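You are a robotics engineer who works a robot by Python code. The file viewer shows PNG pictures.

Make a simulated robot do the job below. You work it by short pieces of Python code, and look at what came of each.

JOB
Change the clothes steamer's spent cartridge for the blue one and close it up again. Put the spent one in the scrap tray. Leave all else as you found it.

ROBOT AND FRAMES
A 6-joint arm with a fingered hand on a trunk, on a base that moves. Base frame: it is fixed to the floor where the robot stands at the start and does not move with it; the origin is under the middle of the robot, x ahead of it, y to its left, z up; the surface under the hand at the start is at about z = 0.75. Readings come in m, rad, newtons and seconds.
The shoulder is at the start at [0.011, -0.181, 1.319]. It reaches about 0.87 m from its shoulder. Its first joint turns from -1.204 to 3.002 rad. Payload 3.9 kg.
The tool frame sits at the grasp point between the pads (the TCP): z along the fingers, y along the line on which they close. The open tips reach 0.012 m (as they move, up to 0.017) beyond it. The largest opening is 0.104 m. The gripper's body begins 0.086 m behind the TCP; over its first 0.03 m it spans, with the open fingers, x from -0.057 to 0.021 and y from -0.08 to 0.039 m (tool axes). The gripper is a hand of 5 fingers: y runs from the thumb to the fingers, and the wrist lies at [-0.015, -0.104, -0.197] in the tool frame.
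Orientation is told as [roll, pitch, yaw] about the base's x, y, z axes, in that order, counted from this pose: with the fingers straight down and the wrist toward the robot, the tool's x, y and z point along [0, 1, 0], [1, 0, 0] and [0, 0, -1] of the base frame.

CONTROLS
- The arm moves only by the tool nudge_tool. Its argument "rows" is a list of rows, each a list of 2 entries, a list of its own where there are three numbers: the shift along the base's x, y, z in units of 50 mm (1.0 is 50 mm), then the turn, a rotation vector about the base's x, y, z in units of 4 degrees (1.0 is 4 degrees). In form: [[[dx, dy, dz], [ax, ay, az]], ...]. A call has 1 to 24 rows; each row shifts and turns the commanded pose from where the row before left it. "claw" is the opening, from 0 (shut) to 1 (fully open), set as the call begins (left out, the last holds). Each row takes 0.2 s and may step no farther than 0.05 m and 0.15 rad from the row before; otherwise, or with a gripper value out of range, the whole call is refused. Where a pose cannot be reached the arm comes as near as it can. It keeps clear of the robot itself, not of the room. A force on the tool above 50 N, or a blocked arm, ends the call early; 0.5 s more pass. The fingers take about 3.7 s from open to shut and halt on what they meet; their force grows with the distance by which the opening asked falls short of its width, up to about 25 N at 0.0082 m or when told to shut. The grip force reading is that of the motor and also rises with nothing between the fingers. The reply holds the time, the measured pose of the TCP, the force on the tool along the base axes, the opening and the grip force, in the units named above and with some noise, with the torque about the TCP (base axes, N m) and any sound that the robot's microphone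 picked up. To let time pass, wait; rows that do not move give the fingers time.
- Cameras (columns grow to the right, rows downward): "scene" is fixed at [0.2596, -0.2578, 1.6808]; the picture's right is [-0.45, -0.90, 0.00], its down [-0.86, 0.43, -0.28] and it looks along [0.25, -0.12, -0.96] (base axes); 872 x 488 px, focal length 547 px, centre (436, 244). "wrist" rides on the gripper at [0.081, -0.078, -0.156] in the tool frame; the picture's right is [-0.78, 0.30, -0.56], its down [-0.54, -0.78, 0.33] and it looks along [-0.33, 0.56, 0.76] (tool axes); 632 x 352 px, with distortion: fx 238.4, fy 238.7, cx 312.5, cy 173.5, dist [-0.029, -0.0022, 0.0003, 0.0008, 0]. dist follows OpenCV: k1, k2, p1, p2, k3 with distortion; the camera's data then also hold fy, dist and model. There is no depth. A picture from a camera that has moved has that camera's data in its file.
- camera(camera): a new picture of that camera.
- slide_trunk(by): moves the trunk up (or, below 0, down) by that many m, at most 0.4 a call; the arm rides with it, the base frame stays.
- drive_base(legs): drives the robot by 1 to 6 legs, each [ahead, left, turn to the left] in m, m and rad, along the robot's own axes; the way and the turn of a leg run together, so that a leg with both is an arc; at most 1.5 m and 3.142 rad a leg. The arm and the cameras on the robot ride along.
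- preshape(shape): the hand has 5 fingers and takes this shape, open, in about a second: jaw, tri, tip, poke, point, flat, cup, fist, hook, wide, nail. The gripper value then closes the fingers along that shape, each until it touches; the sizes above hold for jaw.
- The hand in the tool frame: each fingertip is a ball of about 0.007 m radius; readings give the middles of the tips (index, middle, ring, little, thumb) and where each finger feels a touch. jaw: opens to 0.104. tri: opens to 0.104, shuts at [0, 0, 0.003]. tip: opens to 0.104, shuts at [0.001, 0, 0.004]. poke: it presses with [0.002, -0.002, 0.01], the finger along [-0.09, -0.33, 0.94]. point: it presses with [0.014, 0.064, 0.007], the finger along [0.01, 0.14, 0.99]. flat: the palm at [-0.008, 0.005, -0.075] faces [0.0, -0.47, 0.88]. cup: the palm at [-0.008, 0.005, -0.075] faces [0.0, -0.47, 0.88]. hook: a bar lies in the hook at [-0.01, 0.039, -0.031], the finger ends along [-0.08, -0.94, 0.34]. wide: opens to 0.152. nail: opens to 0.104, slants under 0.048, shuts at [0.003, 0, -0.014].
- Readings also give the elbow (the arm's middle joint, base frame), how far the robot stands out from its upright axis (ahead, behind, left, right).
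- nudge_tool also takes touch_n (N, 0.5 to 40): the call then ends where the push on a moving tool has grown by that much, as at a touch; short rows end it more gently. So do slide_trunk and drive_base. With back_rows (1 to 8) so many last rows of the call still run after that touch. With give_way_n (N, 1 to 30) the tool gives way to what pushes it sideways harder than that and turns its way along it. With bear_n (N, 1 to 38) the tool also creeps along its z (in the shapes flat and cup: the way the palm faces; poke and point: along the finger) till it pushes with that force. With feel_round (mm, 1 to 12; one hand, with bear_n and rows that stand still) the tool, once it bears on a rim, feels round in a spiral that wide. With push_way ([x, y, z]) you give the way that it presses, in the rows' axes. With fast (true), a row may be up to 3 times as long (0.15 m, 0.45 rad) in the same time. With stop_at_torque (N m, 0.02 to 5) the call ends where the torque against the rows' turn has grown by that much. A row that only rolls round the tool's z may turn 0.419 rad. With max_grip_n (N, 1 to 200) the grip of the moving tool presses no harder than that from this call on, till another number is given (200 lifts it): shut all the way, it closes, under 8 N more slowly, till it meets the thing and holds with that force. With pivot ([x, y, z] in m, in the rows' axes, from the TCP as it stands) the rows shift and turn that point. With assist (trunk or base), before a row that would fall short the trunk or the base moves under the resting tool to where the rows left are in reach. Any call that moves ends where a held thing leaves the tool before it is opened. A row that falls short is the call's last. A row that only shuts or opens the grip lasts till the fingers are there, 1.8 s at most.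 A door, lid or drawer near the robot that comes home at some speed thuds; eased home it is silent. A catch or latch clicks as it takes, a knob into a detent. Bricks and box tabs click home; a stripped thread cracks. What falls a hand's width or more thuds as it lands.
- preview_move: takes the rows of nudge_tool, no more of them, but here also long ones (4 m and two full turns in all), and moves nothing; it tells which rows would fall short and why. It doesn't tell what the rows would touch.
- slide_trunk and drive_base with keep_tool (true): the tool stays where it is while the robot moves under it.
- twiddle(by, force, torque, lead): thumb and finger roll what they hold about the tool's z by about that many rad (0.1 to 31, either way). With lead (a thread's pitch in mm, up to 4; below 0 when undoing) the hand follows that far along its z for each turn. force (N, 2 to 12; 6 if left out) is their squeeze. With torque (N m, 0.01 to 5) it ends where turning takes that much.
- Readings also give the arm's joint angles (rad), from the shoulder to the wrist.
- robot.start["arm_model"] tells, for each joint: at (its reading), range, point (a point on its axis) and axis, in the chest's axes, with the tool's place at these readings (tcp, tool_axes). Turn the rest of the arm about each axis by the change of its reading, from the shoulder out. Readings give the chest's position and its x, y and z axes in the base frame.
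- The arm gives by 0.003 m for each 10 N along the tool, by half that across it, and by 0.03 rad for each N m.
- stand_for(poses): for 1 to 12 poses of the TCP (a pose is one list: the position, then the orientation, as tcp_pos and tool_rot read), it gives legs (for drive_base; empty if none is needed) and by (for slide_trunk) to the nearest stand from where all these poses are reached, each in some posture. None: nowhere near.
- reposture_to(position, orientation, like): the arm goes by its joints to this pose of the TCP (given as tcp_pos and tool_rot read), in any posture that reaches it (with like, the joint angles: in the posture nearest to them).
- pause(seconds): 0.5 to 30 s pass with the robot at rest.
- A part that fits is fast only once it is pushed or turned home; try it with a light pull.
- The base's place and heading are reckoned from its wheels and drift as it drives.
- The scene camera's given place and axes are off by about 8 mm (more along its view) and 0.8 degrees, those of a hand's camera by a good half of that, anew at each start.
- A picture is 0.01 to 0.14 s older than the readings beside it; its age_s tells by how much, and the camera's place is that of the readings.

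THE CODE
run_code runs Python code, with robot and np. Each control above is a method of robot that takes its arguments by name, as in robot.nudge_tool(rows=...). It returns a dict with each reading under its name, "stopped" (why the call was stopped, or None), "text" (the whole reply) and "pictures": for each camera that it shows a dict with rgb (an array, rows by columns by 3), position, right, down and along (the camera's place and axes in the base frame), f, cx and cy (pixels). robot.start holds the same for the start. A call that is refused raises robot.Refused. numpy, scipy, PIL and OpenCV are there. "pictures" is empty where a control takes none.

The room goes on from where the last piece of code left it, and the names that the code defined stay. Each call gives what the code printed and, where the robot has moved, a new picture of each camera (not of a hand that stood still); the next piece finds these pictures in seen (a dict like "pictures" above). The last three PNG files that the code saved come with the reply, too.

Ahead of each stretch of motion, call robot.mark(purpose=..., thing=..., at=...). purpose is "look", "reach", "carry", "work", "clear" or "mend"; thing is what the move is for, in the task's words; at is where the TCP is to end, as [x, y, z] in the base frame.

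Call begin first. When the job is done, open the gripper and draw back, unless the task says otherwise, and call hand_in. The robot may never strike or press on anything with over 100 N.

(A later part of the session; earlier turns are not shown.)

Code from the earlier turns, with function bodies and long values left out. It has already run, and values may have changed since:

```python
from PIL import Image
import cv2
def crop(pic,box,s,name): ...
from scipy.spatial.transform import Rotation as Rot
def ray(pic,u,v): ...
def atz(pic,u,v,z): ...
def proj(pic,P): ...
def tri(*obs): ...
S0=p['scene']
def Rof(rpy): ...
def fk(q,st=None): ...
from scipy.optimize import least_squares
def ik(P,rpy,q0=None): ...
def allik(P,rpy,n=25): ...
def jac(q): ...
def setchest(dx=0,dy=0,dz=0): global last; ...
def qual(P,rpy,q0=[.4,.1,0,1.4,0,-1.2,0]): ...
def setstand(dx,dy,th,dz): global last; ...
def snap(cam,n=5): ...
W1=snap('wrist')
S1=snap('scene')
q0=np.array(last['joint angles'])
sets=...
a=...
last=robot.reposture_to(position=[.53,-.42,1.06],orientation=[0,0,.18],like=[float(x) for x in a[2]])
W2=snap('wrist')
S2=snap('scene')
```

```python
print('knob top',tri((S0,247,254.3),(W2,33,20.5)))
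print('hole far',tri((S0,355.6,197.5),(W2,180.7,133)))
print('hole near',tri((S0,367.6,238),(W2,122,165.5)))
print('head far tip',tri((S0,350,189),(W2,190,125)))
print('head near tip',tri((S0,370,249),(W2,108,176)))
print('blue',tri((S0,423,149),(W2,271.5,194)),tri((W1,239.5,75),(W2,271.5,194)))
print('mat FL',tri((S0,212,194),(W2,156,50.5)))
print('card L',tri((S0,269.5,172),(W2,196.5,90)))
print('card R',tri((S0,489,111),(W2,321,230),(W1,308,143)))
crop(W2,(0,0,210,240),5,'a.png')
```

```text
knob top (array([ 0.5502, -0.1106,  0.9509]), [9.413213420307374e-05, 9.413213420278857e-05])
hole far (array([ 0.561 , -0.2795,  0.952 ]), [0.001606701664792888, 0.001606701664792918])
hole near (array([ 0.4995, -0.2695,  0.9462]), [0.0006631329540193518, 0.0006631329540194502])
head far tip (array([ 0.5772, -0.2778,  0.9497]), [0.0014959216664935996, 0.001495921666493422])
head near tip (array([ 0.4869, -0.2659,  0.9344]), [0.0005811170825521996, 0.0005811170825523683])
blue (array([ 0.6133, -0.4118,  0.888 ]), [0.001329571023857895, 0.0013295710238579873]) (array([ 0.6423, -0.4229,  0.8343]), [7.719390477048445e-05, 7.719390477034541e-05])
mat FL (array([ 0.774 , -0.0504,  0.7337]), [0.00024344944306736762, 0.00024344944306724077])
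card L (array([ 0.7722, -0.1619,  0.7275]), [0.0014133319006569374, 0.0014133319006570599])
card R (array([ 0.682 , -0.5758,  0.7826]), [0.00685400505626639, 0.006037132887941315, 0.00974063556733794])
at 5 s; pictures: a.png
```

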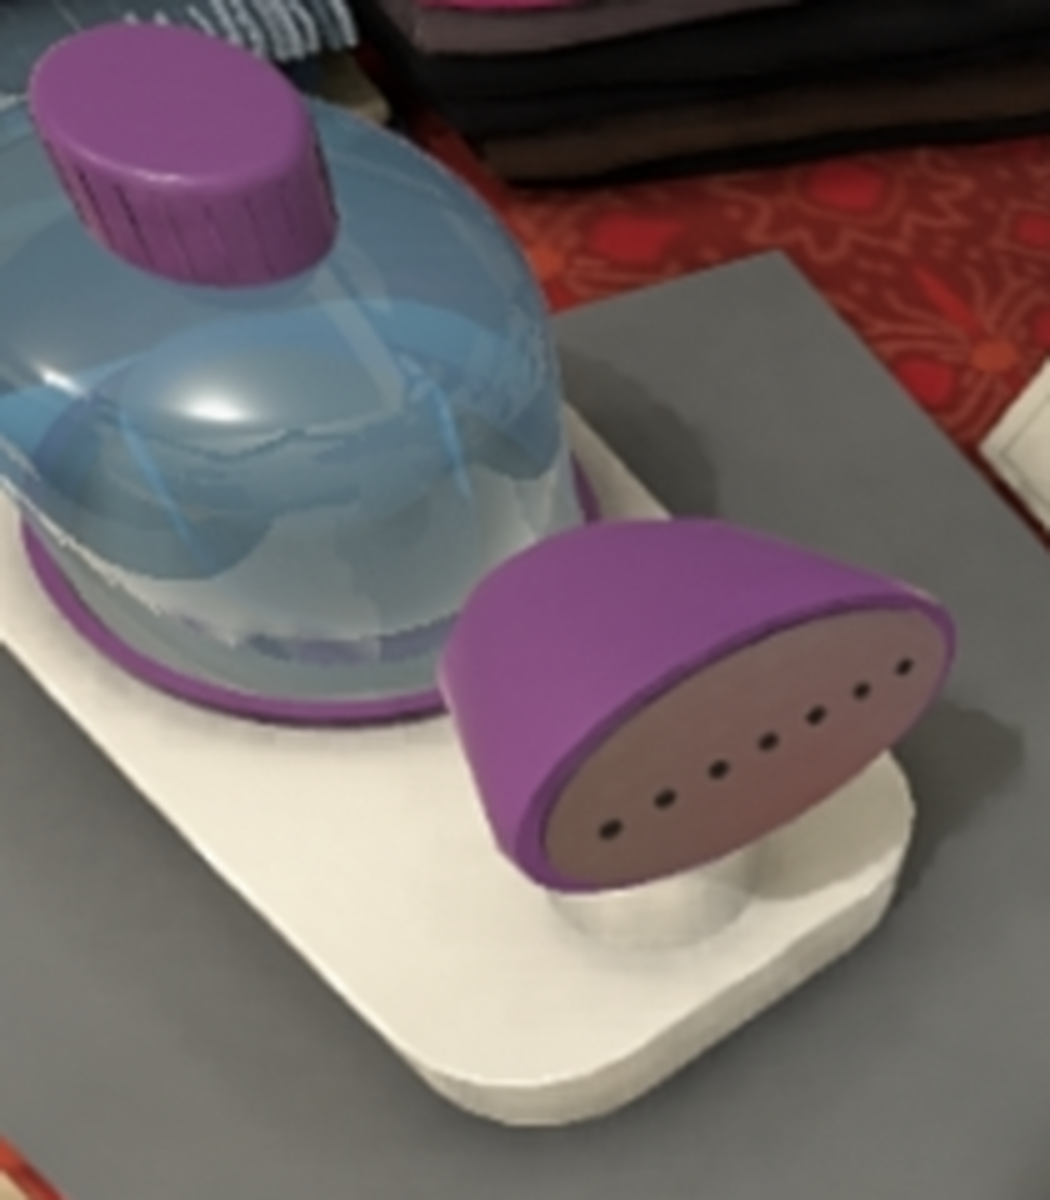

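```python
from scipy.interpolate import PchipInterpolator, CubicSpline
def brief(r):
    print('t',r['time_s'],'pos',r['tcp_pos'],'rot',r['tool_rot'],'F',r['force'],'M',r['moment'],'gap',r['finger_gap'],'gf',r['finger_force'],'stop',r['stopped'])
    known=('time_s','tcp_pos','tool_rot','force','moment','finger_gap','finger_force','shape','fingertips','joint angles','elbow','trunk travel','robot x','stands out','chest')
    for l in r['text'].split('\n'):
        if not l.startswith(known): print('   ',l)
def mkrows(wps,rpy=None,step=.035,n=None,start=None,start_rpy=None):
    p0=np.array(last['tcp_pos'] if start is None else start,float);r0=np.array(last['tool_rot'] if start_rpy is None else start_rpy,float)
    wps=np.atleast_2d(np.array(wps,float));pts=np.vstack([p0,wps[:,:3]])
    s=np.r_[0,np.cumsum(np.maximum(np.linalg.norm(np.diff(pts,axis=0),axis=1),1e-6))];L=s[-1];s/=L
    if wps.shape[1]==6: rs=np.vstack([r0,wps[:,3:]])
    else:
        r1=r0 if rpy is None else np.array(rpy,float);rs=r0+s[:,None]*(r1-r0)
    f=PchipInterpolator(s,np.hstack([pts,rs]))
    if n is None: n=int(min(24,max(2,np.ceil(L/step)+2,np.ceil(np.abs(np.diff(rs,axis=0)).sum()/.1)+1)))
    w=np.minimum(1,np.minimum(np.arange(n)+1,n-np.arange(n))/2.5);u=np.r_[0,np.cumsum(w)]/w.sum()
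    uu=np.linspace(0,1,400);al=np.r_[0,np.cumsum(np.linalg.norm(np.diff(f(uu)[:,:3],axis=0),axis=1)+1e-9)]
    X=f(np.interp(u,al/al[-1],uu));rows=[]
    for a,b in zip(X[:-1],X[1:]):
        rv=(Rot.from_euler('xyz',b[3:])*Rot.from_euler('xyz',a[3:]).inv()).as_rotvec()
        rows.append([[float(x) for x in (b[:3]-a[:3])/.05],[float(x) for x in np.degrees(rv)/4]])
    return rows,X
def go(wps,rpy=None,step=.035,n=None,tail=0,**kw):
    global last
    rows,X=mkrows(wps,rpy,step,n)
    rows+=[[[0,0,0],[0,0,0]]]*tail
    last=robot.nudge_tool(rows=rows,**kw);brief(last);return last
def pv(wps,rpy=None,step=.035,n=None):
    rows,X=mkrows(wps,rpy,step,n);t=robot.preview_move(rows=rows)['text'].split('\n')[0];print(t);return 'would fall short' not in t
path=[(.54,-.28,1.05),(.548,-.16,1.03),(.55,-.11,.995)]
if pv(path,[0,0,.15]):
    last=robot.preshape(shape='tri');print(last['fingertips'])
    go(path,[0,0,.15],claw=.72);print(last['fingertips'],last['joint angles'])
    W3=snap('wrist');S3=snap('scene');st3=last
    crop(W3,(100,100,420,352),4,'a.png')
```

```text
every row is in reach
[[0.0079, 0.0576, 0.0028], [-0.0085, 0.0584, 0.0038], [-0.026, -0.0077, -0.0501], [-0.0377, -0.009, -0.0559], [-0.0001, -0.0597, 0.002]]
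t 9.2 pos [0.5509, -0.1087, 0.9938] rot [-0.001, 0.004, 0.155] F [0.5, 0.7, 0.0] M [0.02, 0.0, 0.01] gap 0.0739 gf 0.1 stop None
    joints allow a turn about the tool's z of: [1.92, -1.745]
[[0.0091, 0.0448, 0.0041], [-0.0085, 0.0435, 0.0044], [-0.0253, -0.0068, -0.0554], [-0.0379, -0.0083, -0.0609], [0.0001, -0.0456, 0.0024]] [0.501, -0.073, 0.0, 1.681, -0.101, -1.532, 0.026]
at 9 s; pictures: scene, wrist, a.png
```

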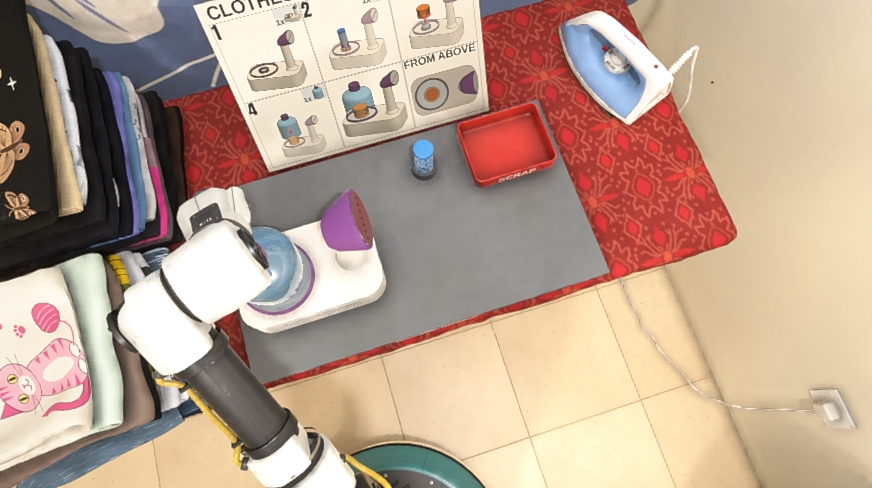

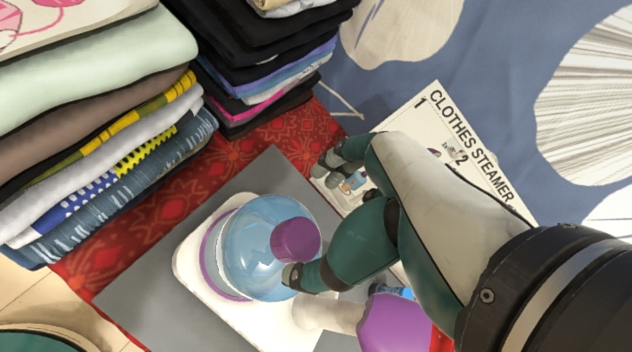

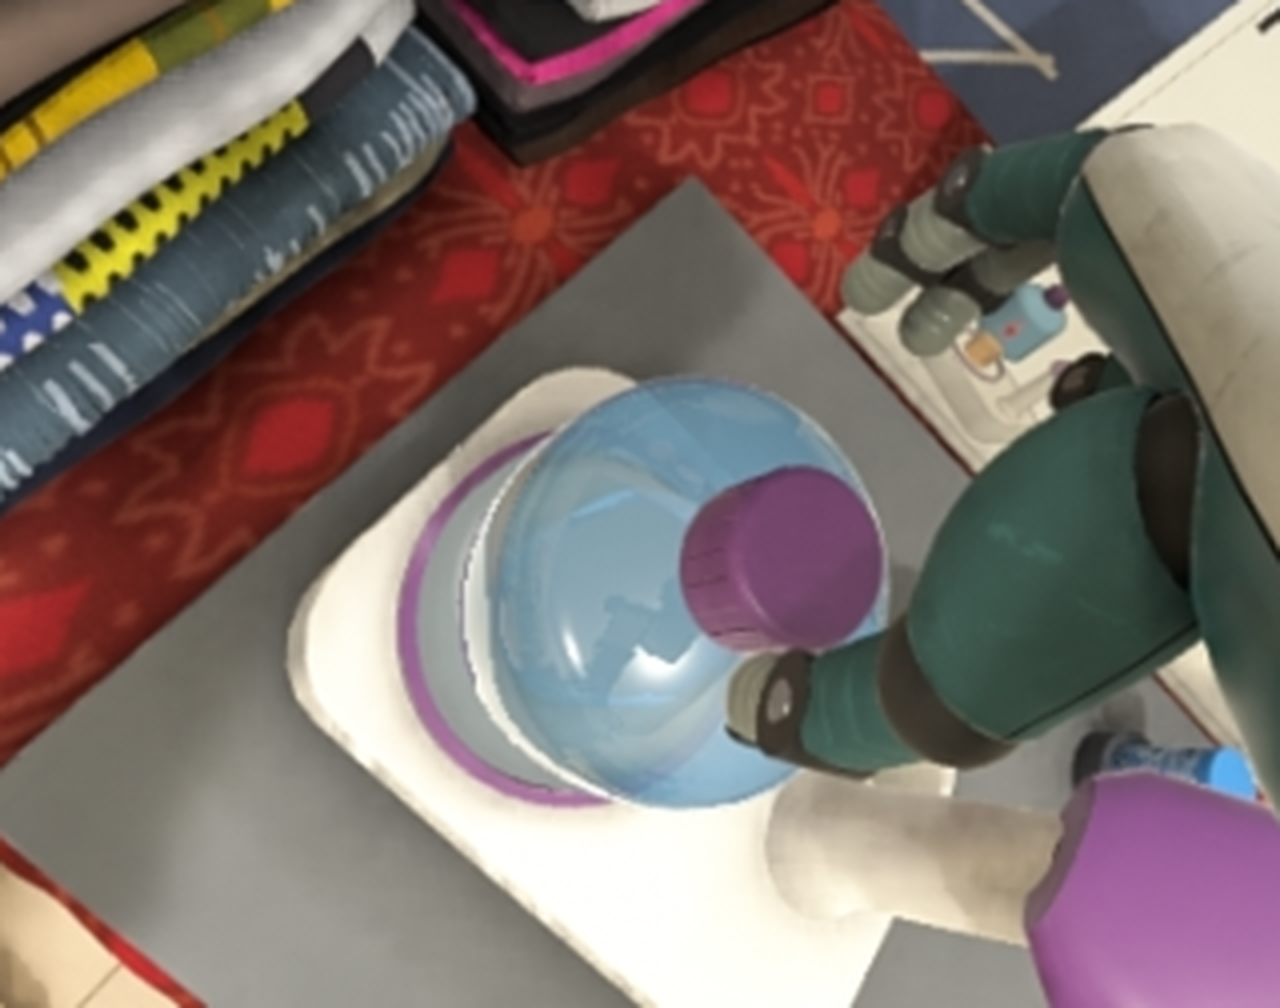

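```python
print('knob',tri((W2,33.5,20.5),(W3,301.8,239.3)),tri((S0,247,254.3),(W3,301.8,239.3)))
print('matFL',tri((W2,156,50.5),(W3,273.2,143.8)),tri((S0,212,194),(W3,273.2,143.8)))
print('matNL',tri((S0,254,385),(W3,92,299)))
def circ(c,r,n=72):
    a=np.linspace(0,2*np.pi,n);return np.array(c)+r*np.stack([np.cos(a),np.sin(a),0*a],1)
def overlay(pic,curves,box,s,name,pts=()):
    im=Image.fromarray(pic['rgb']).crop(box);im=np.array(im.resize((im.width*s,im.height*s),Image.BICUBIC))
    cols=[(255,255,0),(0,255,0),(0,255,255),(255,0,0),(255,255,255)]
    for i,c in enumerate(curves):
        uv=(proj(pic,c)+.5-np.array(box[:2]))*s
        cv2.polylines(im,[np.round(uv*8).astype(np.int32)],False,cols[i%5],1,cv2.LINE_AA,3)
    for P in pts:
        uv=(proj(pic,P)[0]+.5-np.array(box[:2]))*s;cv2.circle(im,tuple(int(x) for x in uv),3,(255,0,0),-1)
    if name: Image.fromarray(im).save(name)
    return im
def tips(st): return np.array(st['tcp_pos'])+np.array(st['fingertips'])@Rof(st['tool_rot']).T
K=tri((W2,33.5,20.5),(W3,301.8,239.3))[0]
cs=[circ(K,.02),circ(K-[0,0,.028],.02),circ([K[0],K[1],.80],.062)]
overlay(W3,cs,(160,130,400,330),5,'a.png',tips(st3));overlay(W2,cs,(0,0,200,170),5,'b.png');overlay(S2,cs,(200,200,340,340),6,'c.png')
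```

```text
knob (array([ 0.5446, -0.1227,  0.9636]), [0.0005810476966749115, 0.0005810476966749185]) (array([ 0.5384, -0.1162,  0.978 ]), [0.0008141544415070797, 0.0008141544415072106])
matFL (array([ 0.7613, -0.0624,  0.7528]), [0.0002802684651070554, 0.00028026846510716607]) (array([ 0.7516, -0.06  ,  0.7698]), [0.0026934396456982546, 0.0026934396456982034])
matNL (array([ 0.4146, -0.0121,  0.7761]), [0.005651686958963149, 0.005651686958963132])
at 9 s; pictures: a.png, b.png, c.png
```

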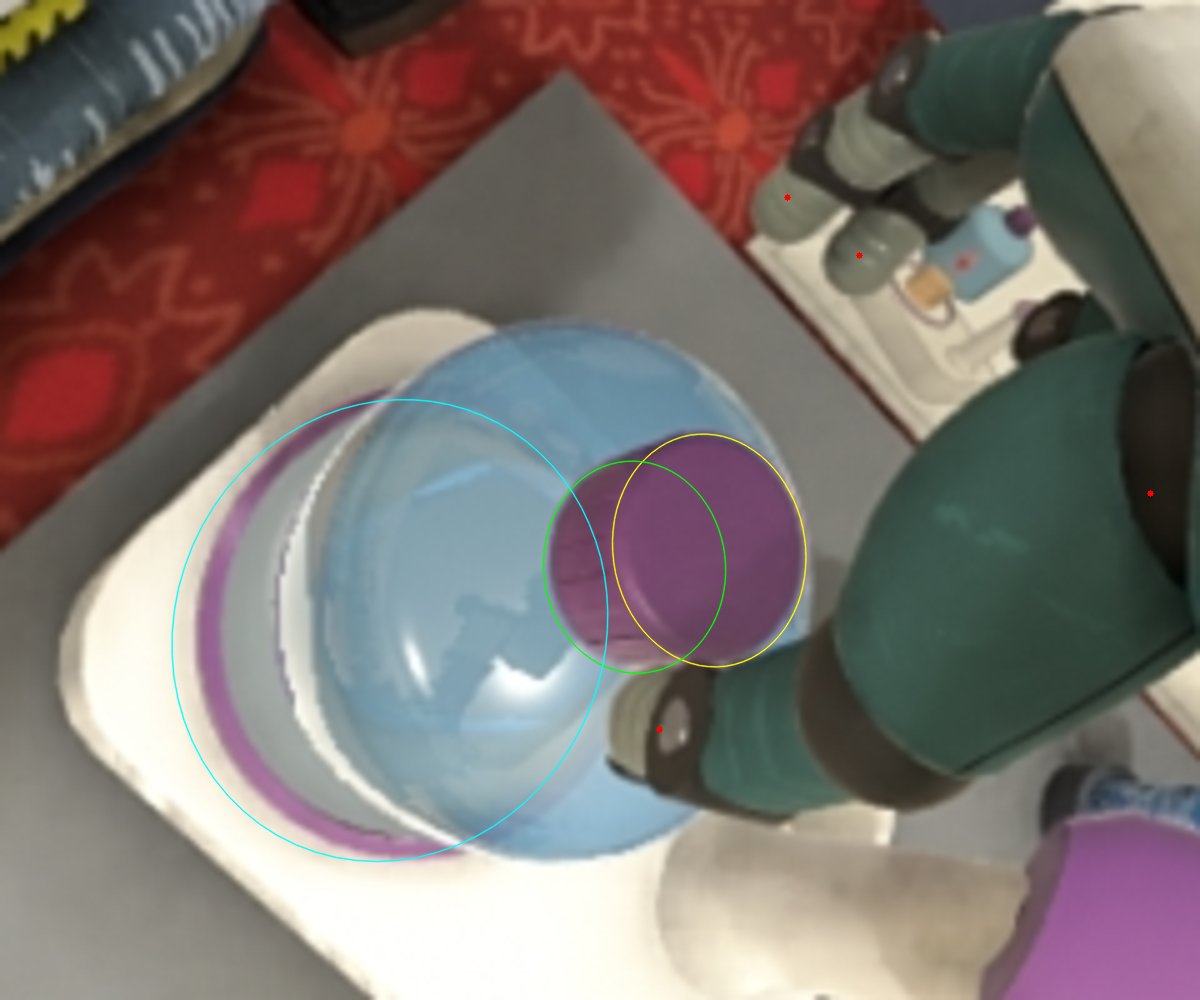

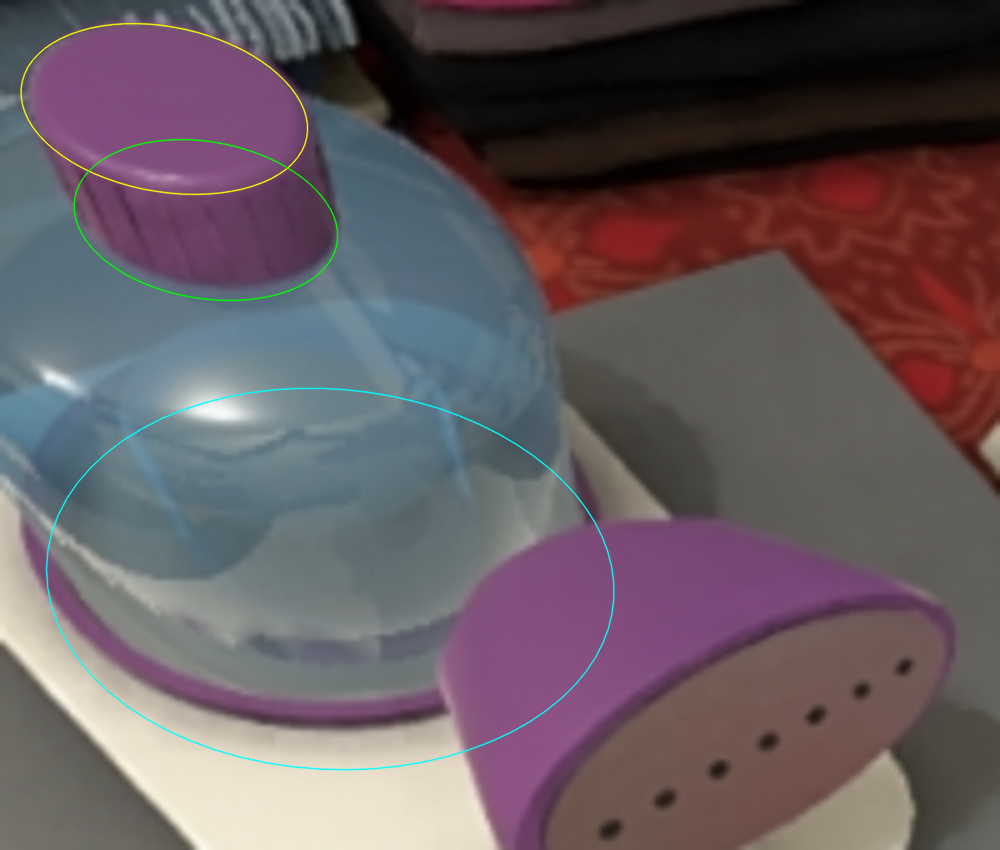

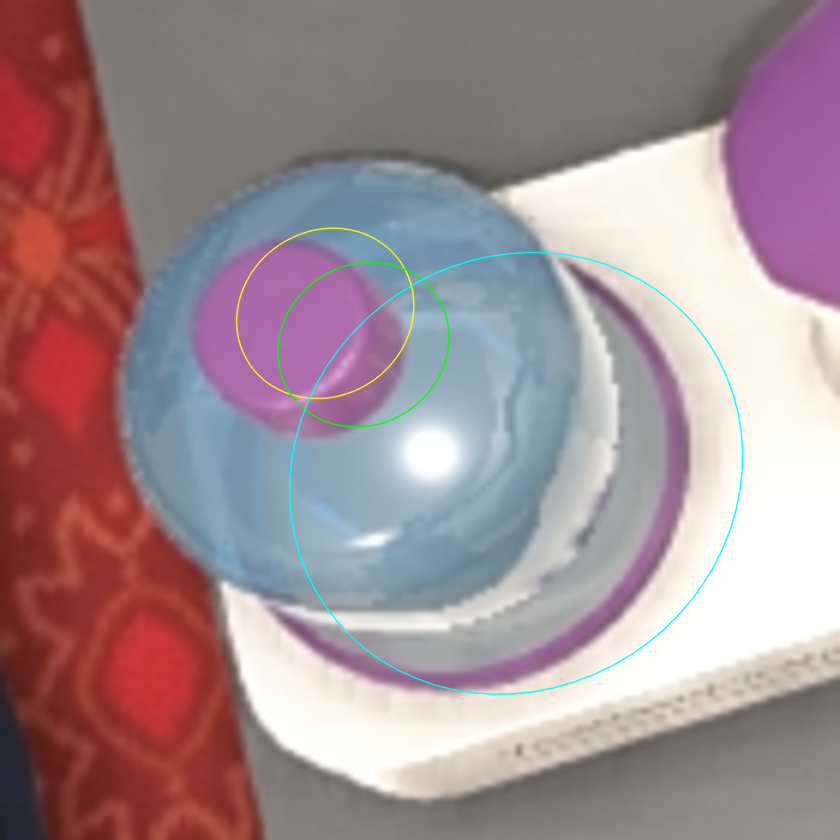

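```python
X0,X1,Y0,Y1=.25,.95,-.9,.1
def ortho(pic,z=.75,res=.001):
    xs=np.arange(X1,X0,-res);ys_=np.arange(Y1,Y0,-res)
    G=np.stack(np.meshgrid(xs,ys_,indexing='ij'),-1);P=np.concatenate([G,np.full(G.shape[:2]+(1,),z)],-1).reshape(-1,3)-pic['position']
    zc=P@pic['along'];x=P@pic['right']/zc;y=P@pic['down']/zc;r2=x*x+y*y
    if pic.get('dist') is not None:
        k1,k2,p1,p2,_=pic['dist'];f=1+k1*r2+k2*r2*r2
        x,y=x*f+2*p1*x*y+p2*(r2+2*x*x),y*f+p1*(r2+2*y*y)+2*p2*x*y
    u=x*pic['f']+pic['cx'];v=y*pic.get('fy',pic['f'])+pic['cy'];bad=(zc<=0)|(r2>3.5);u[bad]=-9
    return cv2.remap(pic['rgb'],u.reshape(G.shape[:2]).astype(np.float32),v.reshape(G.shape[:2]).astype(np.float32),cv2.INTER_CUBIC)
def o2w(i,j,z=.75): return np.array([X1-i*.001,Y1-j*.001,z])
def redmask(o):
    o=o.astype(float);return (o[...,0]>1.5*o[...,1])&(o[...,0]>60)
Sm=dict(S3);Sm['rgb']=np.median([S1['rgb'],S2['rgb'],S3['rgb']],0).astype(np.uint8)
Sm['rgb'][:,400:]=S3['rgb'][:,400:]
OS=ortho(Sm);h=16
ms=cv2.blur(redmask(OS).astype(np.float32),(2*h+1,2*h+1))>.96
ms[250:430,570:770]=False
gs=cv2.GaussianBlur(OS[...,0].astype(np.float32),(0,0),1.2)
fp=cv2.goodFeaturesToTrack(gs,200,.02,14,mask=ms.astype(np.uint8),blockSize=15)[:,0].astype(int)
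def automatch(W):
    OW=ortho(W);mw=cv2.blur(redmask(OW).astype(np.float32),(2*h+1,2*h+1))>.95
    gw=cv2.GaussianBlur(OW[...,0].astype(np.float32),(0,0),1.2);out={};R=24
    for k,(j,i) in enumerate(fp):
        if min(i,j)<h+R or i+h+R>=gs.shape[0] or j+h+R>=gs.shape[1]:continue
        m=cv2.matchTemplate(gw[i-h-R:i+h+R+1,j-h-R:j+h+R+1],gs[i-h:i+h+1,j-h:j+h+1],cv2.TM_CCOEFF_NORMED)
        a,b=np.unravel_index(m.argmax(),m.shape)
        if m.max()<.85 or min(a,b)==0 or max(a,b)==2*R or not mw[i+a-R,j+b-R]:continue
        da=.5*(m[a-1,b]-m[a+1,b])/(m[a-1,b]-2*m[a,b]+m[a+1,b]);db=.5*(m[a,b-1]-m[a,b+1])/(m[a,b-1]-2*m[a,b]+m[a,b+1])
        out['c%d'%k]=proj(W,o2w(i+a-R+da,j+b-R+db))[0]
    return out
views={'W1':W1,'W2':W2,'W3':W3,'S':Sm}
obs={v:automatch(views[v]) for v in ('W1','W2','W3')}
print({v:len(o) for v,o in obs.items()})
obs['S']={'c%d'%k:proj(Sm,o2w(i,j))[0] for k,(j,i) in enumerate(fp)}
obs['S'].update(knob=(246.7,253.8),matFL=(211.7,193.6),matNL=(254,385),matNR=(608,273),blue=(422.8,148.5),h1=(355.4,197.3),h7=(367.4,237.9),cardL=(269,171.5))
obs['W1'].update(matNR=(191,346),blue=(239.4,74.3))
obs['W2'].update(knob=(33.3,20.7),matFL=(155.6,49.7),blue=(271.5,193.8),h1=(180.5,132.8),h7=(121.6,165.2),cardL=(196,89))
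obs['W3'].update(knob=(301.8,239.0),matFL=(272.7,143.3),matNL=(92,299),cardL=(309,178.5))
def corr(pic,e):
    A=np.array([pic['right'],pic['down'],pic['along']]).T;U,_,Vt=np.linalg.svd(A);A=U@Vt
    B=A@Rot.from_rotvec(e[3:]).as_matrix();o=dict(pic)
    o['position']=np.array(pic['position'])+A@e[:3];o['right'],o['down'],o['along']=B.T;return o
fixed=[('W3',tips(st3)[0],(317.0,170.6)),('W3',tips(st3)[1],(331.4,181.5))]
def BA():
    global eW,eS,PT,eV,zT
    names=sorted({n for o in obs.values() for n in o if sum(n in o2 for o2 in obs.values())>=2})
    wv=[v for v in views if v!='S']
    P0=np.array([tri(*[(views[v],*o[n]) for v,o in obs.items() if n in o])[0] if n[0]!='c' or n[1]=='a' else atz(Sm,*obs['S'][n],.75) for n in names])
    pl=np.array([n[0]=='c' and n[1].isdigit() for n in names]);mt=np.array([n.startswith('mat') for n in names])
    I={v:[i for i,n in enumerate(names) if n in obs[v]] for v in views};UV={v:np.array([obs[v][names[i]] for i in I[v]]) for v in views}
    def f(x):
        ew,es,z=x[:6],x[6:12],x[12];ev=x[13:13+6*len(wv)].reshape(-1,6);P=x[13+6*len(wv):].reshape(-1,3)
        r=[ew/np.r_[.003,.003,.004,[.005]*3],es/np.r_[.007,.007,.012,[.012]*3],(ev/np.r_[[.0006]*3,[.002]*3]).ravel(),(P[pl,2]-z)/.0003,(P[mt,2]-z-.001)/.001,[(z-.75)/.004]]
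        for v in views:
            c=corr(views[v],es if v=='S' else ew+ev[wv.index(v)]);r.append((proj(c,P[I[v]])-UV[v]).ravel()/.5)
        for v,Pf,uv in fixed: r.append((proj(corr(views[v],ew),Pf)[0]-uv)/1.)
        return np.concatenate(r)
    s=least_squares(f,np.r_[np.zeros(12),.75,np.zeros(6*len(wv)),P0.ravel()],loss='soft_l1',f_scale=2,x_scale='jac',max_nfev=25)
    x=s.x;eW,eS,zT=x[:6],x[6:12],x[12];eV=dict(zip(wv,x[13:13+6*len(wv)].reshape(-1,6)));PT=dict(zip(names,x[13+6*len(wv):].reshape(-1,3)))
    print('rms',np.sqrt(np.mean(s.fun**2)),'eW',eW,'eS',eS,'z',zT)
    for n in names:
        if not(n[0]=='c' and n[1].isdigit()):print(n,PT[n])
BA()
```

```text
{'W1': 37, 'W2': 34, 'W3': 23}
rms 0.33555958395127344 eW [-0.0004 -0.0006 -0.0029  0.0025  0.0014 -0.0011] eS [ 0.0053 -0.0029  0.0147  0.0053 -0.004  -0.0194] z 0.7485548147307227
blue [ 0.6411 -0.4209  0.8389]
cardL [ 0.7584 -0.1662  0.7523]
h1 [ 0.5531 -0.2828  0.9727]
h7 [ 0.4936 -0.2747  0.9717]
knob [ 0.5433 -0.121   0.9661]
matFL [ 0.7627 -0.0577  0.751 ]
matNL [ 0.4146 -0.0133  0.7502]
matNR [ 0.3318 -0.6294  0.7493]
at 9 s; pictures: none, as the robot has not moved
```

```python
def wsnap(n=5): return corr(snap('wrist',n),eW)
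def ssnap(n=5): return corr(snap('scene',n),eS)
Z=[[0,0,0],[0,0,0]]
def grip(claw,n=1,**kw):
    global last
    last=robot.nudge_tool(rows=[Z]*n,claw=claw,**kw);brief(last);print(last['fingertips']);return last
robot.mark(purpose='reach',thing="clothes steamer's tank",at=[0.5433,-0.121,0.957])
go([(.544,-.120,.98),(.5433,-.121,.957)],[0,0,.15],n=5,claw=.6)
W4=wsnap();st4=last
K=PT['knob'];cs=[circ(K,.0195),circ(K-[0,0,.025],.0195),circ([K[0],K[1],.82],.062)]
overlay(W4,cs,(160,110,400,320),5,'a.png',tips(st4))
```

```text
t 10.5 pos [0.5426, -0.121, 0.9559] rot [-0.005, -0.005, 0.146] F [-1.1, 0.1, 0.7] M [-0.02, 0.0, 0.0] gap 0.0617 gf 0.1 stop None
    joints allow a turn about the tool's z of: [2.443, -2.094]
at 11 s; pictures: scene, wrist, a.png
```

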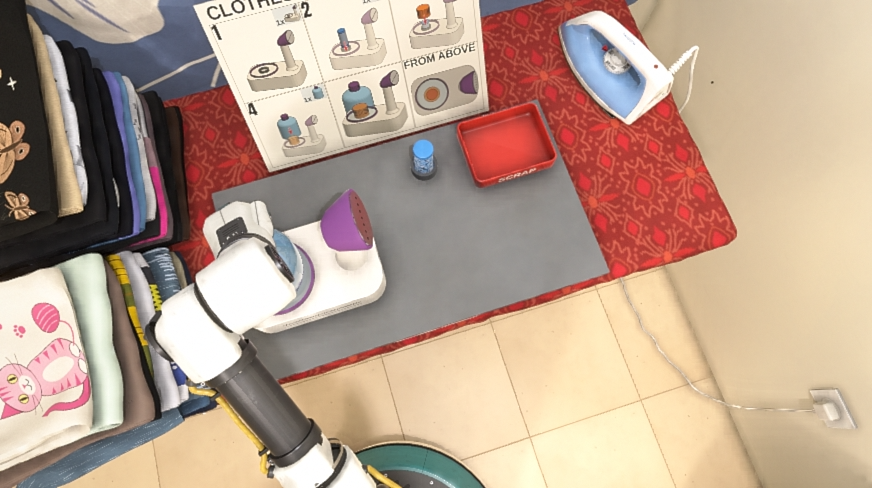

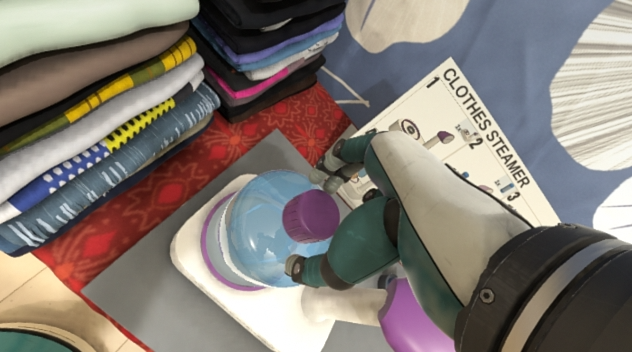

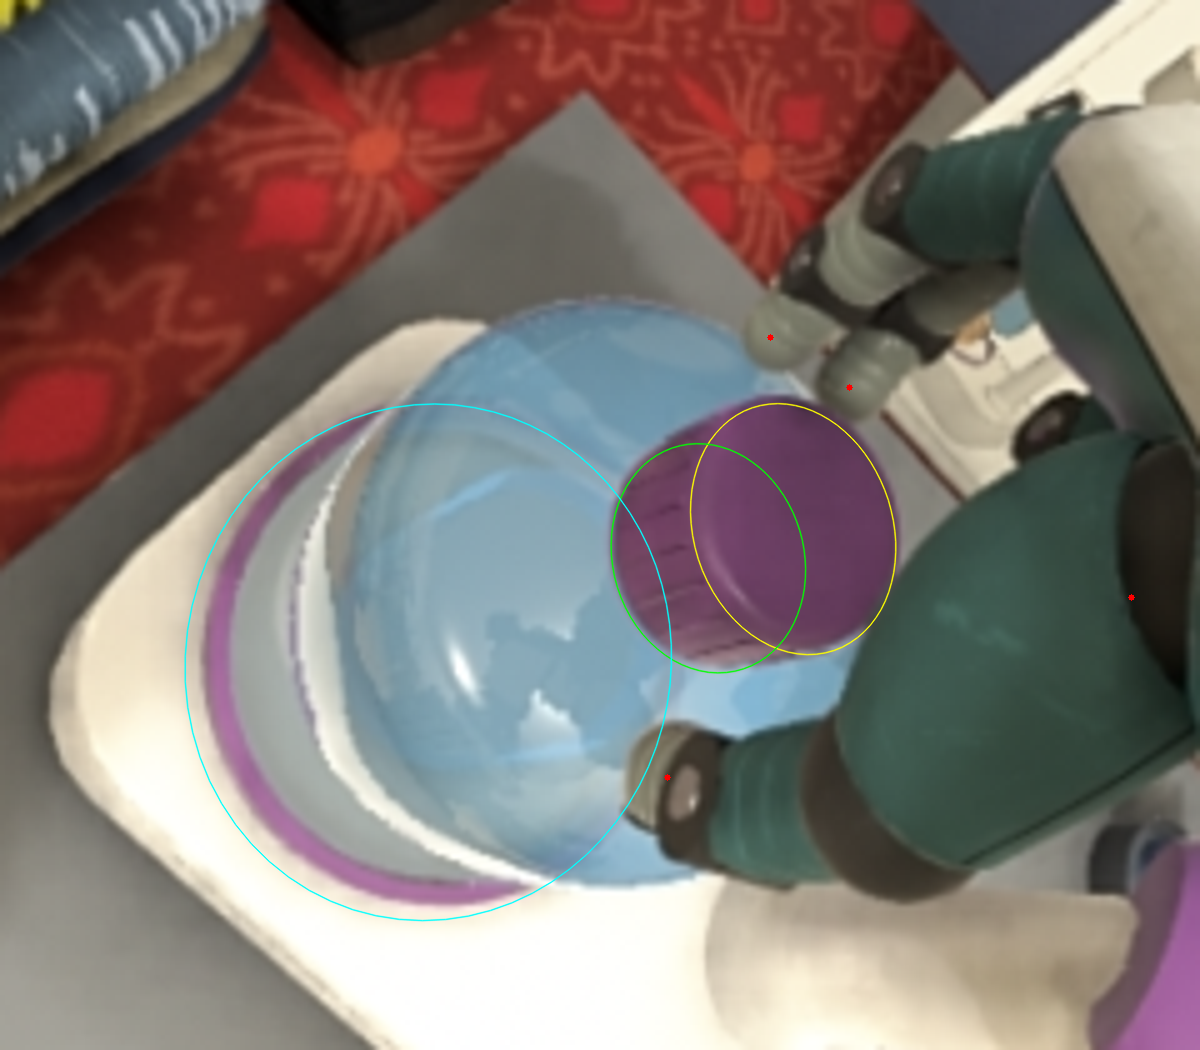

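```python
grip(0,n=3);tankgrip=last
robot.mark(purpose='carry',thing="clothes steamer's tank",at=[0.49,-0.41,0.89])
g=np.array(last['tcp_pos'])
go([g+[0,0,.025]],n=5,touch_n=14,tail=2)
W5=wsnap();st5=last
crop(W5,(160,110,400,340),4,'a.png')
```

```text
t 12.9 pos [0.5419, -0.1223, 0.9562] rot [-0.005, -0.005, 0.146] F [0.9, 0.2, -0.9] M [-0.01, -0.01, -0.02] gap 0.0311 gf 17.4 stop None
    mean force: [0.01, 0.02, 0.17]
    touch: [[0.0077, 0.019, 0.0042], [-0.007, 0.018, 0.0039], -, -, [0.0017, -0.0194, 0.0029]]
    joints allow a turn about the tool's z of: [2.443, -2.094]
[[0.0085, 0.0229, 0.0049], [-0.0078, 0.0218, 0.0036], [-0.0238, -0.0078, -0.0632], [-0.0364, -0.007, -0.0681], [0.0004, -0.0245, 0.004]]
t 14.6 pos [0.545, -0.1222, 0.9817] rot [-0.005, -0.003, 0.146] F [0.0, -0.2, -1.5] M [0.0, -0.01, 0.03] gap 0.0286 gf 25.6 stop None
    mean force: [0.4, -0.18, -1.7]
    touch: [[0.0081, 0.0187, 0.0034], [-0.0062, 0.0167, 0.0046], -, -, [0.0011, -0.0199, 0.0031]]
    joints allow a turn about the tool's z of: [1.92, -1.745]
at 15 s; pictures: scene, wrist, a.png
```

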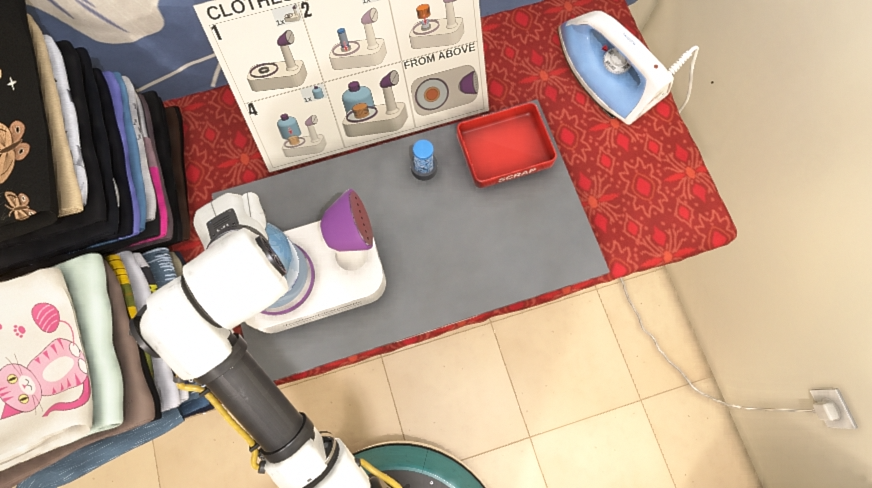

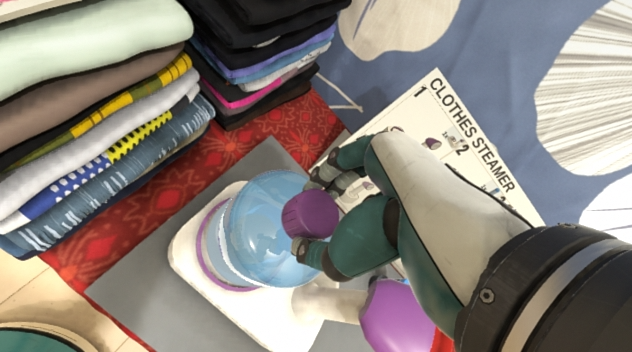

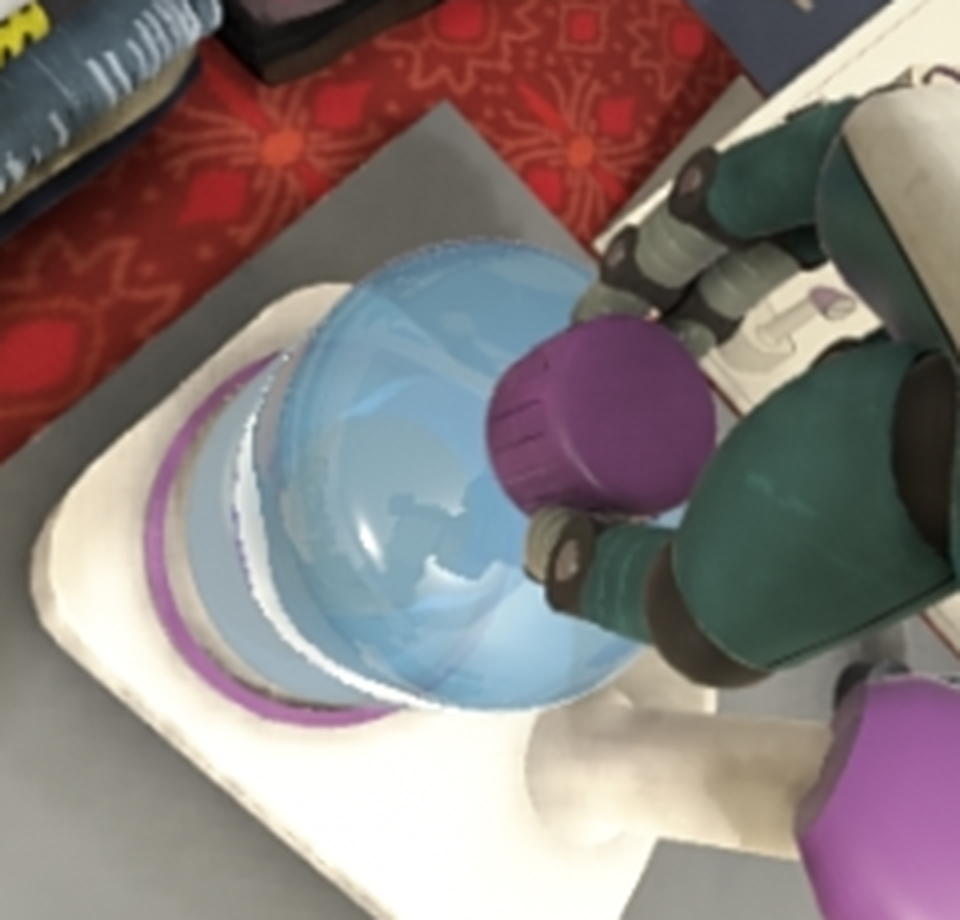

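```python
from scipy.ndimage import map_coordinates
def edgepts(pic,c,r,score,angs,w=.006,sign=-1,thr=0):
    S_=score(pic['rgb'].astype(float));out=[]
    for a in angs:
        rr=np.linspace(r-w,r+w,49);P=np.array(c)+rr[:,None]*np.array([np.cos(a),np.sin(a),0]);uv=proj(pic,P)
        v=map_coordinates(S_,[uv[:,1],uv[:,0]],order=3,mode='nearest');d=sign*np.gradient(v)/np.linalg.norm(np.gradient(uv,axis=0),axis=1);k=d.argmax()
        if 0<k<48 and d[k]>thr: out.append(uv[k])
    return np.array(out)
def fitcirc(data,c,r,fixz=None,fixr=None):
    def f(x):
        z=x[2] if fixz is None else fixz;rr=x[3] if fixr is None else fixr
        return np.concatenate([[np.linalg.norm(atz(pc,u,v,z)[:2]-x[:2])-rr for u,v in uv] for pc,uv in data])/.0004
    s=least_squares(f,np.r_[c,r],loss='cauchy');print('circle',s.x,'n',len(s.fun),'med',np.median(np.abs(s.fun))*.0004);return s.x
purple=lambda I:(I[...,0]+I[...,2])/2-I[...,1]
W2c=corr(W2,eW+eV['W2']);W3c=corr(W3,eW+eV['W3']);S2c=corr(S2,eS)
c=[.5433,-.121,.828];r_=.058
data=[(W2c,edgepts(W2c,c,r_,purple,np.radians(np.arange(170,250,5)),thr=6)),(W3c,edgepts(W3c,c,r_,purple,np.radians(np.arange(70,215,5)),thr=6)),(W4,edgepts(W4,c,r_,purple,np.radians(np.arange(70,215,5)),thr=6)),(S2c,edgepts(S2c,c,r_,purple,np.radians(np.arange(120,290,5)),thr=6))]
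ring=fitcirc(data,c,r_)
Sc=corr(Sm,eS)
print('head near tip',atz(Sc,370,249,.968),'far',atz(Sc,350,189,.972),'left',atz(Sc,321,228,.955))
tp=[(.5433,-.121,1.03,0,0,.15),(.47,-.135,1.03,0,0,.2),(.405,-.215,1.0,0,0,.25),(.398,-.30,.972,0,0,.25),(.425,-.39,.925,0,0,.2),(.46,-.44,.898,0,0,.15)]
pv(tp,step=.03)
rows,X=mkrows(tp,step=.03)
for x in X:
    a=qual(x[:3],x[3:]);print(x.round(3),None if a is None else (round(a[0],3),a[2].round(2)))
```

```text
circle [ 0.5443 -0.1211  0.827   0.0597] n 108 med 0.00022085642605973801
head near tip [ 0.4791 -0.2718  0.968 ] far [ 0.5677 -0.2809  0.972 ] left [ 0.5392 -0.2231  0.955 ]
would fall short: row 12, 13, 14 (row 12: the arm can't take that pose from this posture; short by 0.014 m and 0.0 rad; another posture of the arm reaches the last pose; with assist the robot looks for a place from which the rows are in reach)
[ 0.545 -0.122  0.982 -0.005 -0.003  0.146] (np.float64(0.134), array([ 0.45, -0.03,  0.  ,  1.71, -0.06, -1.51,  0.04]))
[ 0.545 -0.122  0.993 -0.004 -0.002  0.146] (np.float64(0.133), array([ 0.47, -0.03,  0.  ,  1.72, -0.06, -1.54,  0.04]))
[ 0.544 -0.121  1.016 -0.001 -0.001  0.147] (np.float64(0.13), array([ 0.51, -0.03,  0.  ,  1.75, -0.06, -1.6 ,  0.03]))
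[ 0.529 -0.123  1.03   0.     0.     0.161] (np.float64(0.121), array([ 0.49, -0.03,  0.  ,  1.83, -0.05, -1.67,  0.02]))
[ 0.501 -0.127  1.03   0.     0.     0.179] (np.float64(0.108), array([ 0.43, -0.03,  0.  ,  1.95, -0.04, -1.72,  0.  ]))
[ 0.473 -0.134  1.03   0.     0.     0.198] (np.float64(0.095), array([ 0.36, -0.02,  0.  ,  2.06, -0.02, -1.77, -0.01]))
[ 0.449 -0.148  1.027  0.     0.     0.216] (np.float64(0.082), array([ 0.29,  0.03,  0.  ,  2.16,  0.04, -1.8 ,  0.01]))
[ 0.429 -0.167  1.019  0.     0.     0.232] (np.float64(0.071), array([ 0.2 ,  0.14,  0.  ,  2.24,  0.15, -1.78,  0.07]))
[ 0.414 -0.19   1.01   0.     0.     0.244] (np.float64(0.062), array([ 0.1 ,  0.3 ,  0.  ,  2.3 ,  0.28, -1.71,  0.17]))
[ 0.405 -0.215  1.     0.     0.     0.25 ] (np.float64(0.053), array([-0.02,  0.5 ,  0.  ,  2.33,  0.42, -1.58,  0.3 ]))
[ 0.401 -0.242  0.991  0.     0.     0.25 ] (np.float64(0.044), array([-0.15,  0.75,  0.  ,  2.32,  0.53, -1.38,  0.44]))
[ 0.399 -0.269  0.983  0.     0.     0.25 ] (np.float64(0.025), array([-0.33,  1.04,  0.  ,  2.3 ,  0.6 , -1.1 ,  0.64]))
[ 0.398 -0.296  0.974  0.     0.     0.25 ] None
[ 0.4   -0.322  0.962  0.     0.     0.246] None
[ 0.407 -0.347  0.949  0.     0.     0.233] None
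[ 0.416 -0.37   0.936  0.     0.     0.215] None
[ 0.427 -0.393  0.923  0.     0.     0.197] None
[ 0.44  -0.416  0.911  0.     0.     0.177] (np.float64(0.034), array([-0.43,  1.22,  0.  ,  1.82,  0.85, -0.62,  0.45]))
[ 0.453 -0.432  0.902  0.     0.     0.159] (np.float64(0.053), array([-0.3 ,  1.12,  0.  ,  1.73,  0.91, -0.7 ,  0.28]))
[ 0.46  -0.44   0.898  0.     0.     0.15 ] (np.float64(0.06), array([-0.24,  1.07,  0.  ,  1.68,  0.93, -0.74,  0.21]))
at 15 s; pictures: scene, wrist
```

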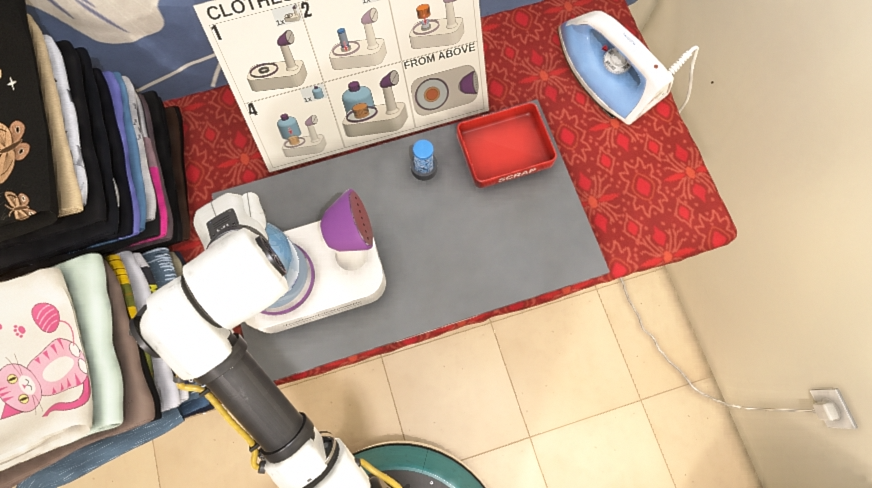

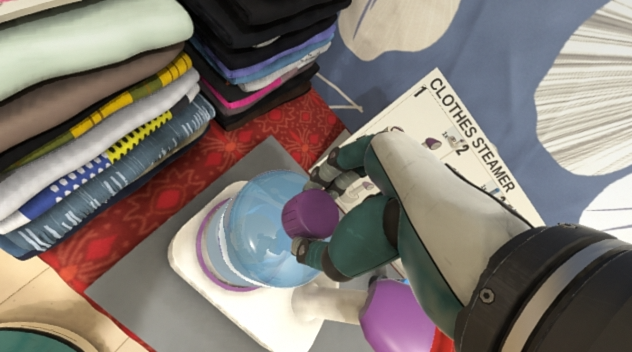

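```python
def chk(tp,step=.03,rpy=None):
    ok=pv(tp,rpy,step=step);rows,X=mkrows(tp,rpy,step=step);a=[qual(x[:3],x[3:]) for x in X]
    print('n',len(rows),'max step %.3f'%np.linalg.norm(np.diff(X[:,:3],axis=0),axis=1).max(),'smin',[None if b is None else int(b[0]*1000) for b in a],'marg',min(b[1] for b in a if b).round(2));return X
tc=[(.5435,-.121,1.03,0,0,.15),(.60,-.16,1.04,0,0,.1),(.648,-.25,1.035,0,0,0),(.64,-.33,1.025,0,0,-.05),(.575,-.395,1.0,0,0,-.05),(.505,-.435,.945,0,0,0),(.485,-.44,.90,0,0,0)]
X=chk(tc);print([round(float(np.linalg.norm(x[:2]-[.568,-.281])),3) for x in X])
tb=[(.5435,-.121,1.04,0,0,.15),(.56,-.15,1.145,0,0,.1),(.58,-.26,1.16,0,0,0),(.56,-.37,1.14,0,0,0),(.52,-.43,1.0,0,0,0),(.485,-.44,.90,0,0,0)]
X=chk(tb,.04)
```

```text
every row is in reach
n 21 max step 0.028 smin [134, 132, 129, 130, 136, 138, 132, 124, 116, 111, 107, 104, 100, 101, 99, 94, 87, 79, 72, 70, 74, 77] marg 0.37
[0.16, 0.161, 0.162, 0.154, 0.139, 0.125, 0.111, 0.1, 0.092, 0.083, 0.078, 0.082, 0.091, 0.096, 0.103, 0.115, 0.13, 0.146, 0.161, 0.172, 0.178, 0.179]
every row is in reach
n 19 max step 0.038 smin [134, 132, 127, 123, 120, 118, 117, 113, 107, 98, 88, 78, 68, 62, 59, 59, 62, 67, 73, 77] marg 0.11
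at 15 s; pictures: scene, wrist
```

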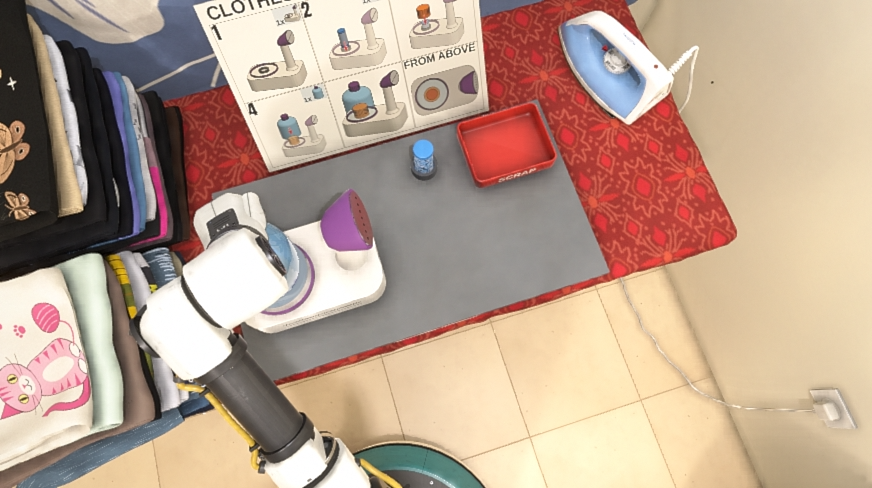

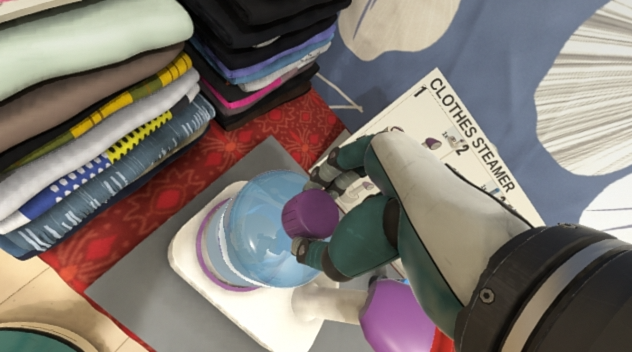

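```python
tc=[(.5435,-.121,1.035,0,0,.15),(.548,-.123,1.05,0,0,.15),(.605,-.16,1.055,0,0,.1),(.655,-.25,1.045,0,0,0),(.648,-.335,1.03,0,0,-.05),(.575,-.40,1.005,0,0,-.05),(.497,-.435,.945,0,0,0),(.475,-.44,.898,0,0,0)]
if pv(tc,step=.028):
    go(tc,step=.028)
    W6=wsnap();S6=ssnap();st6=last
    crop(S6,(210,180,400,340),5,'a.png')
```

```text
every row is in reach
t 19.7 pos [0.4745, -0.4389, 0.8995] rot [0.002, 0.005, 0.0] F [0.0, -0.3, -2.0] M [0.01, 0.0, -0.02] gap 0.0284 gf 25.0 stop None
    touch: [[0.008, 0.0193, 0.0034], [-0.0065, 0.0171, 0.004], -, -, [0.0004, -0.0198, 0.0021]]
    joints allow a turn about the tool's z of: [2.793, -1.571]
at 20 s; pictures: scene, wrist, a.png
```

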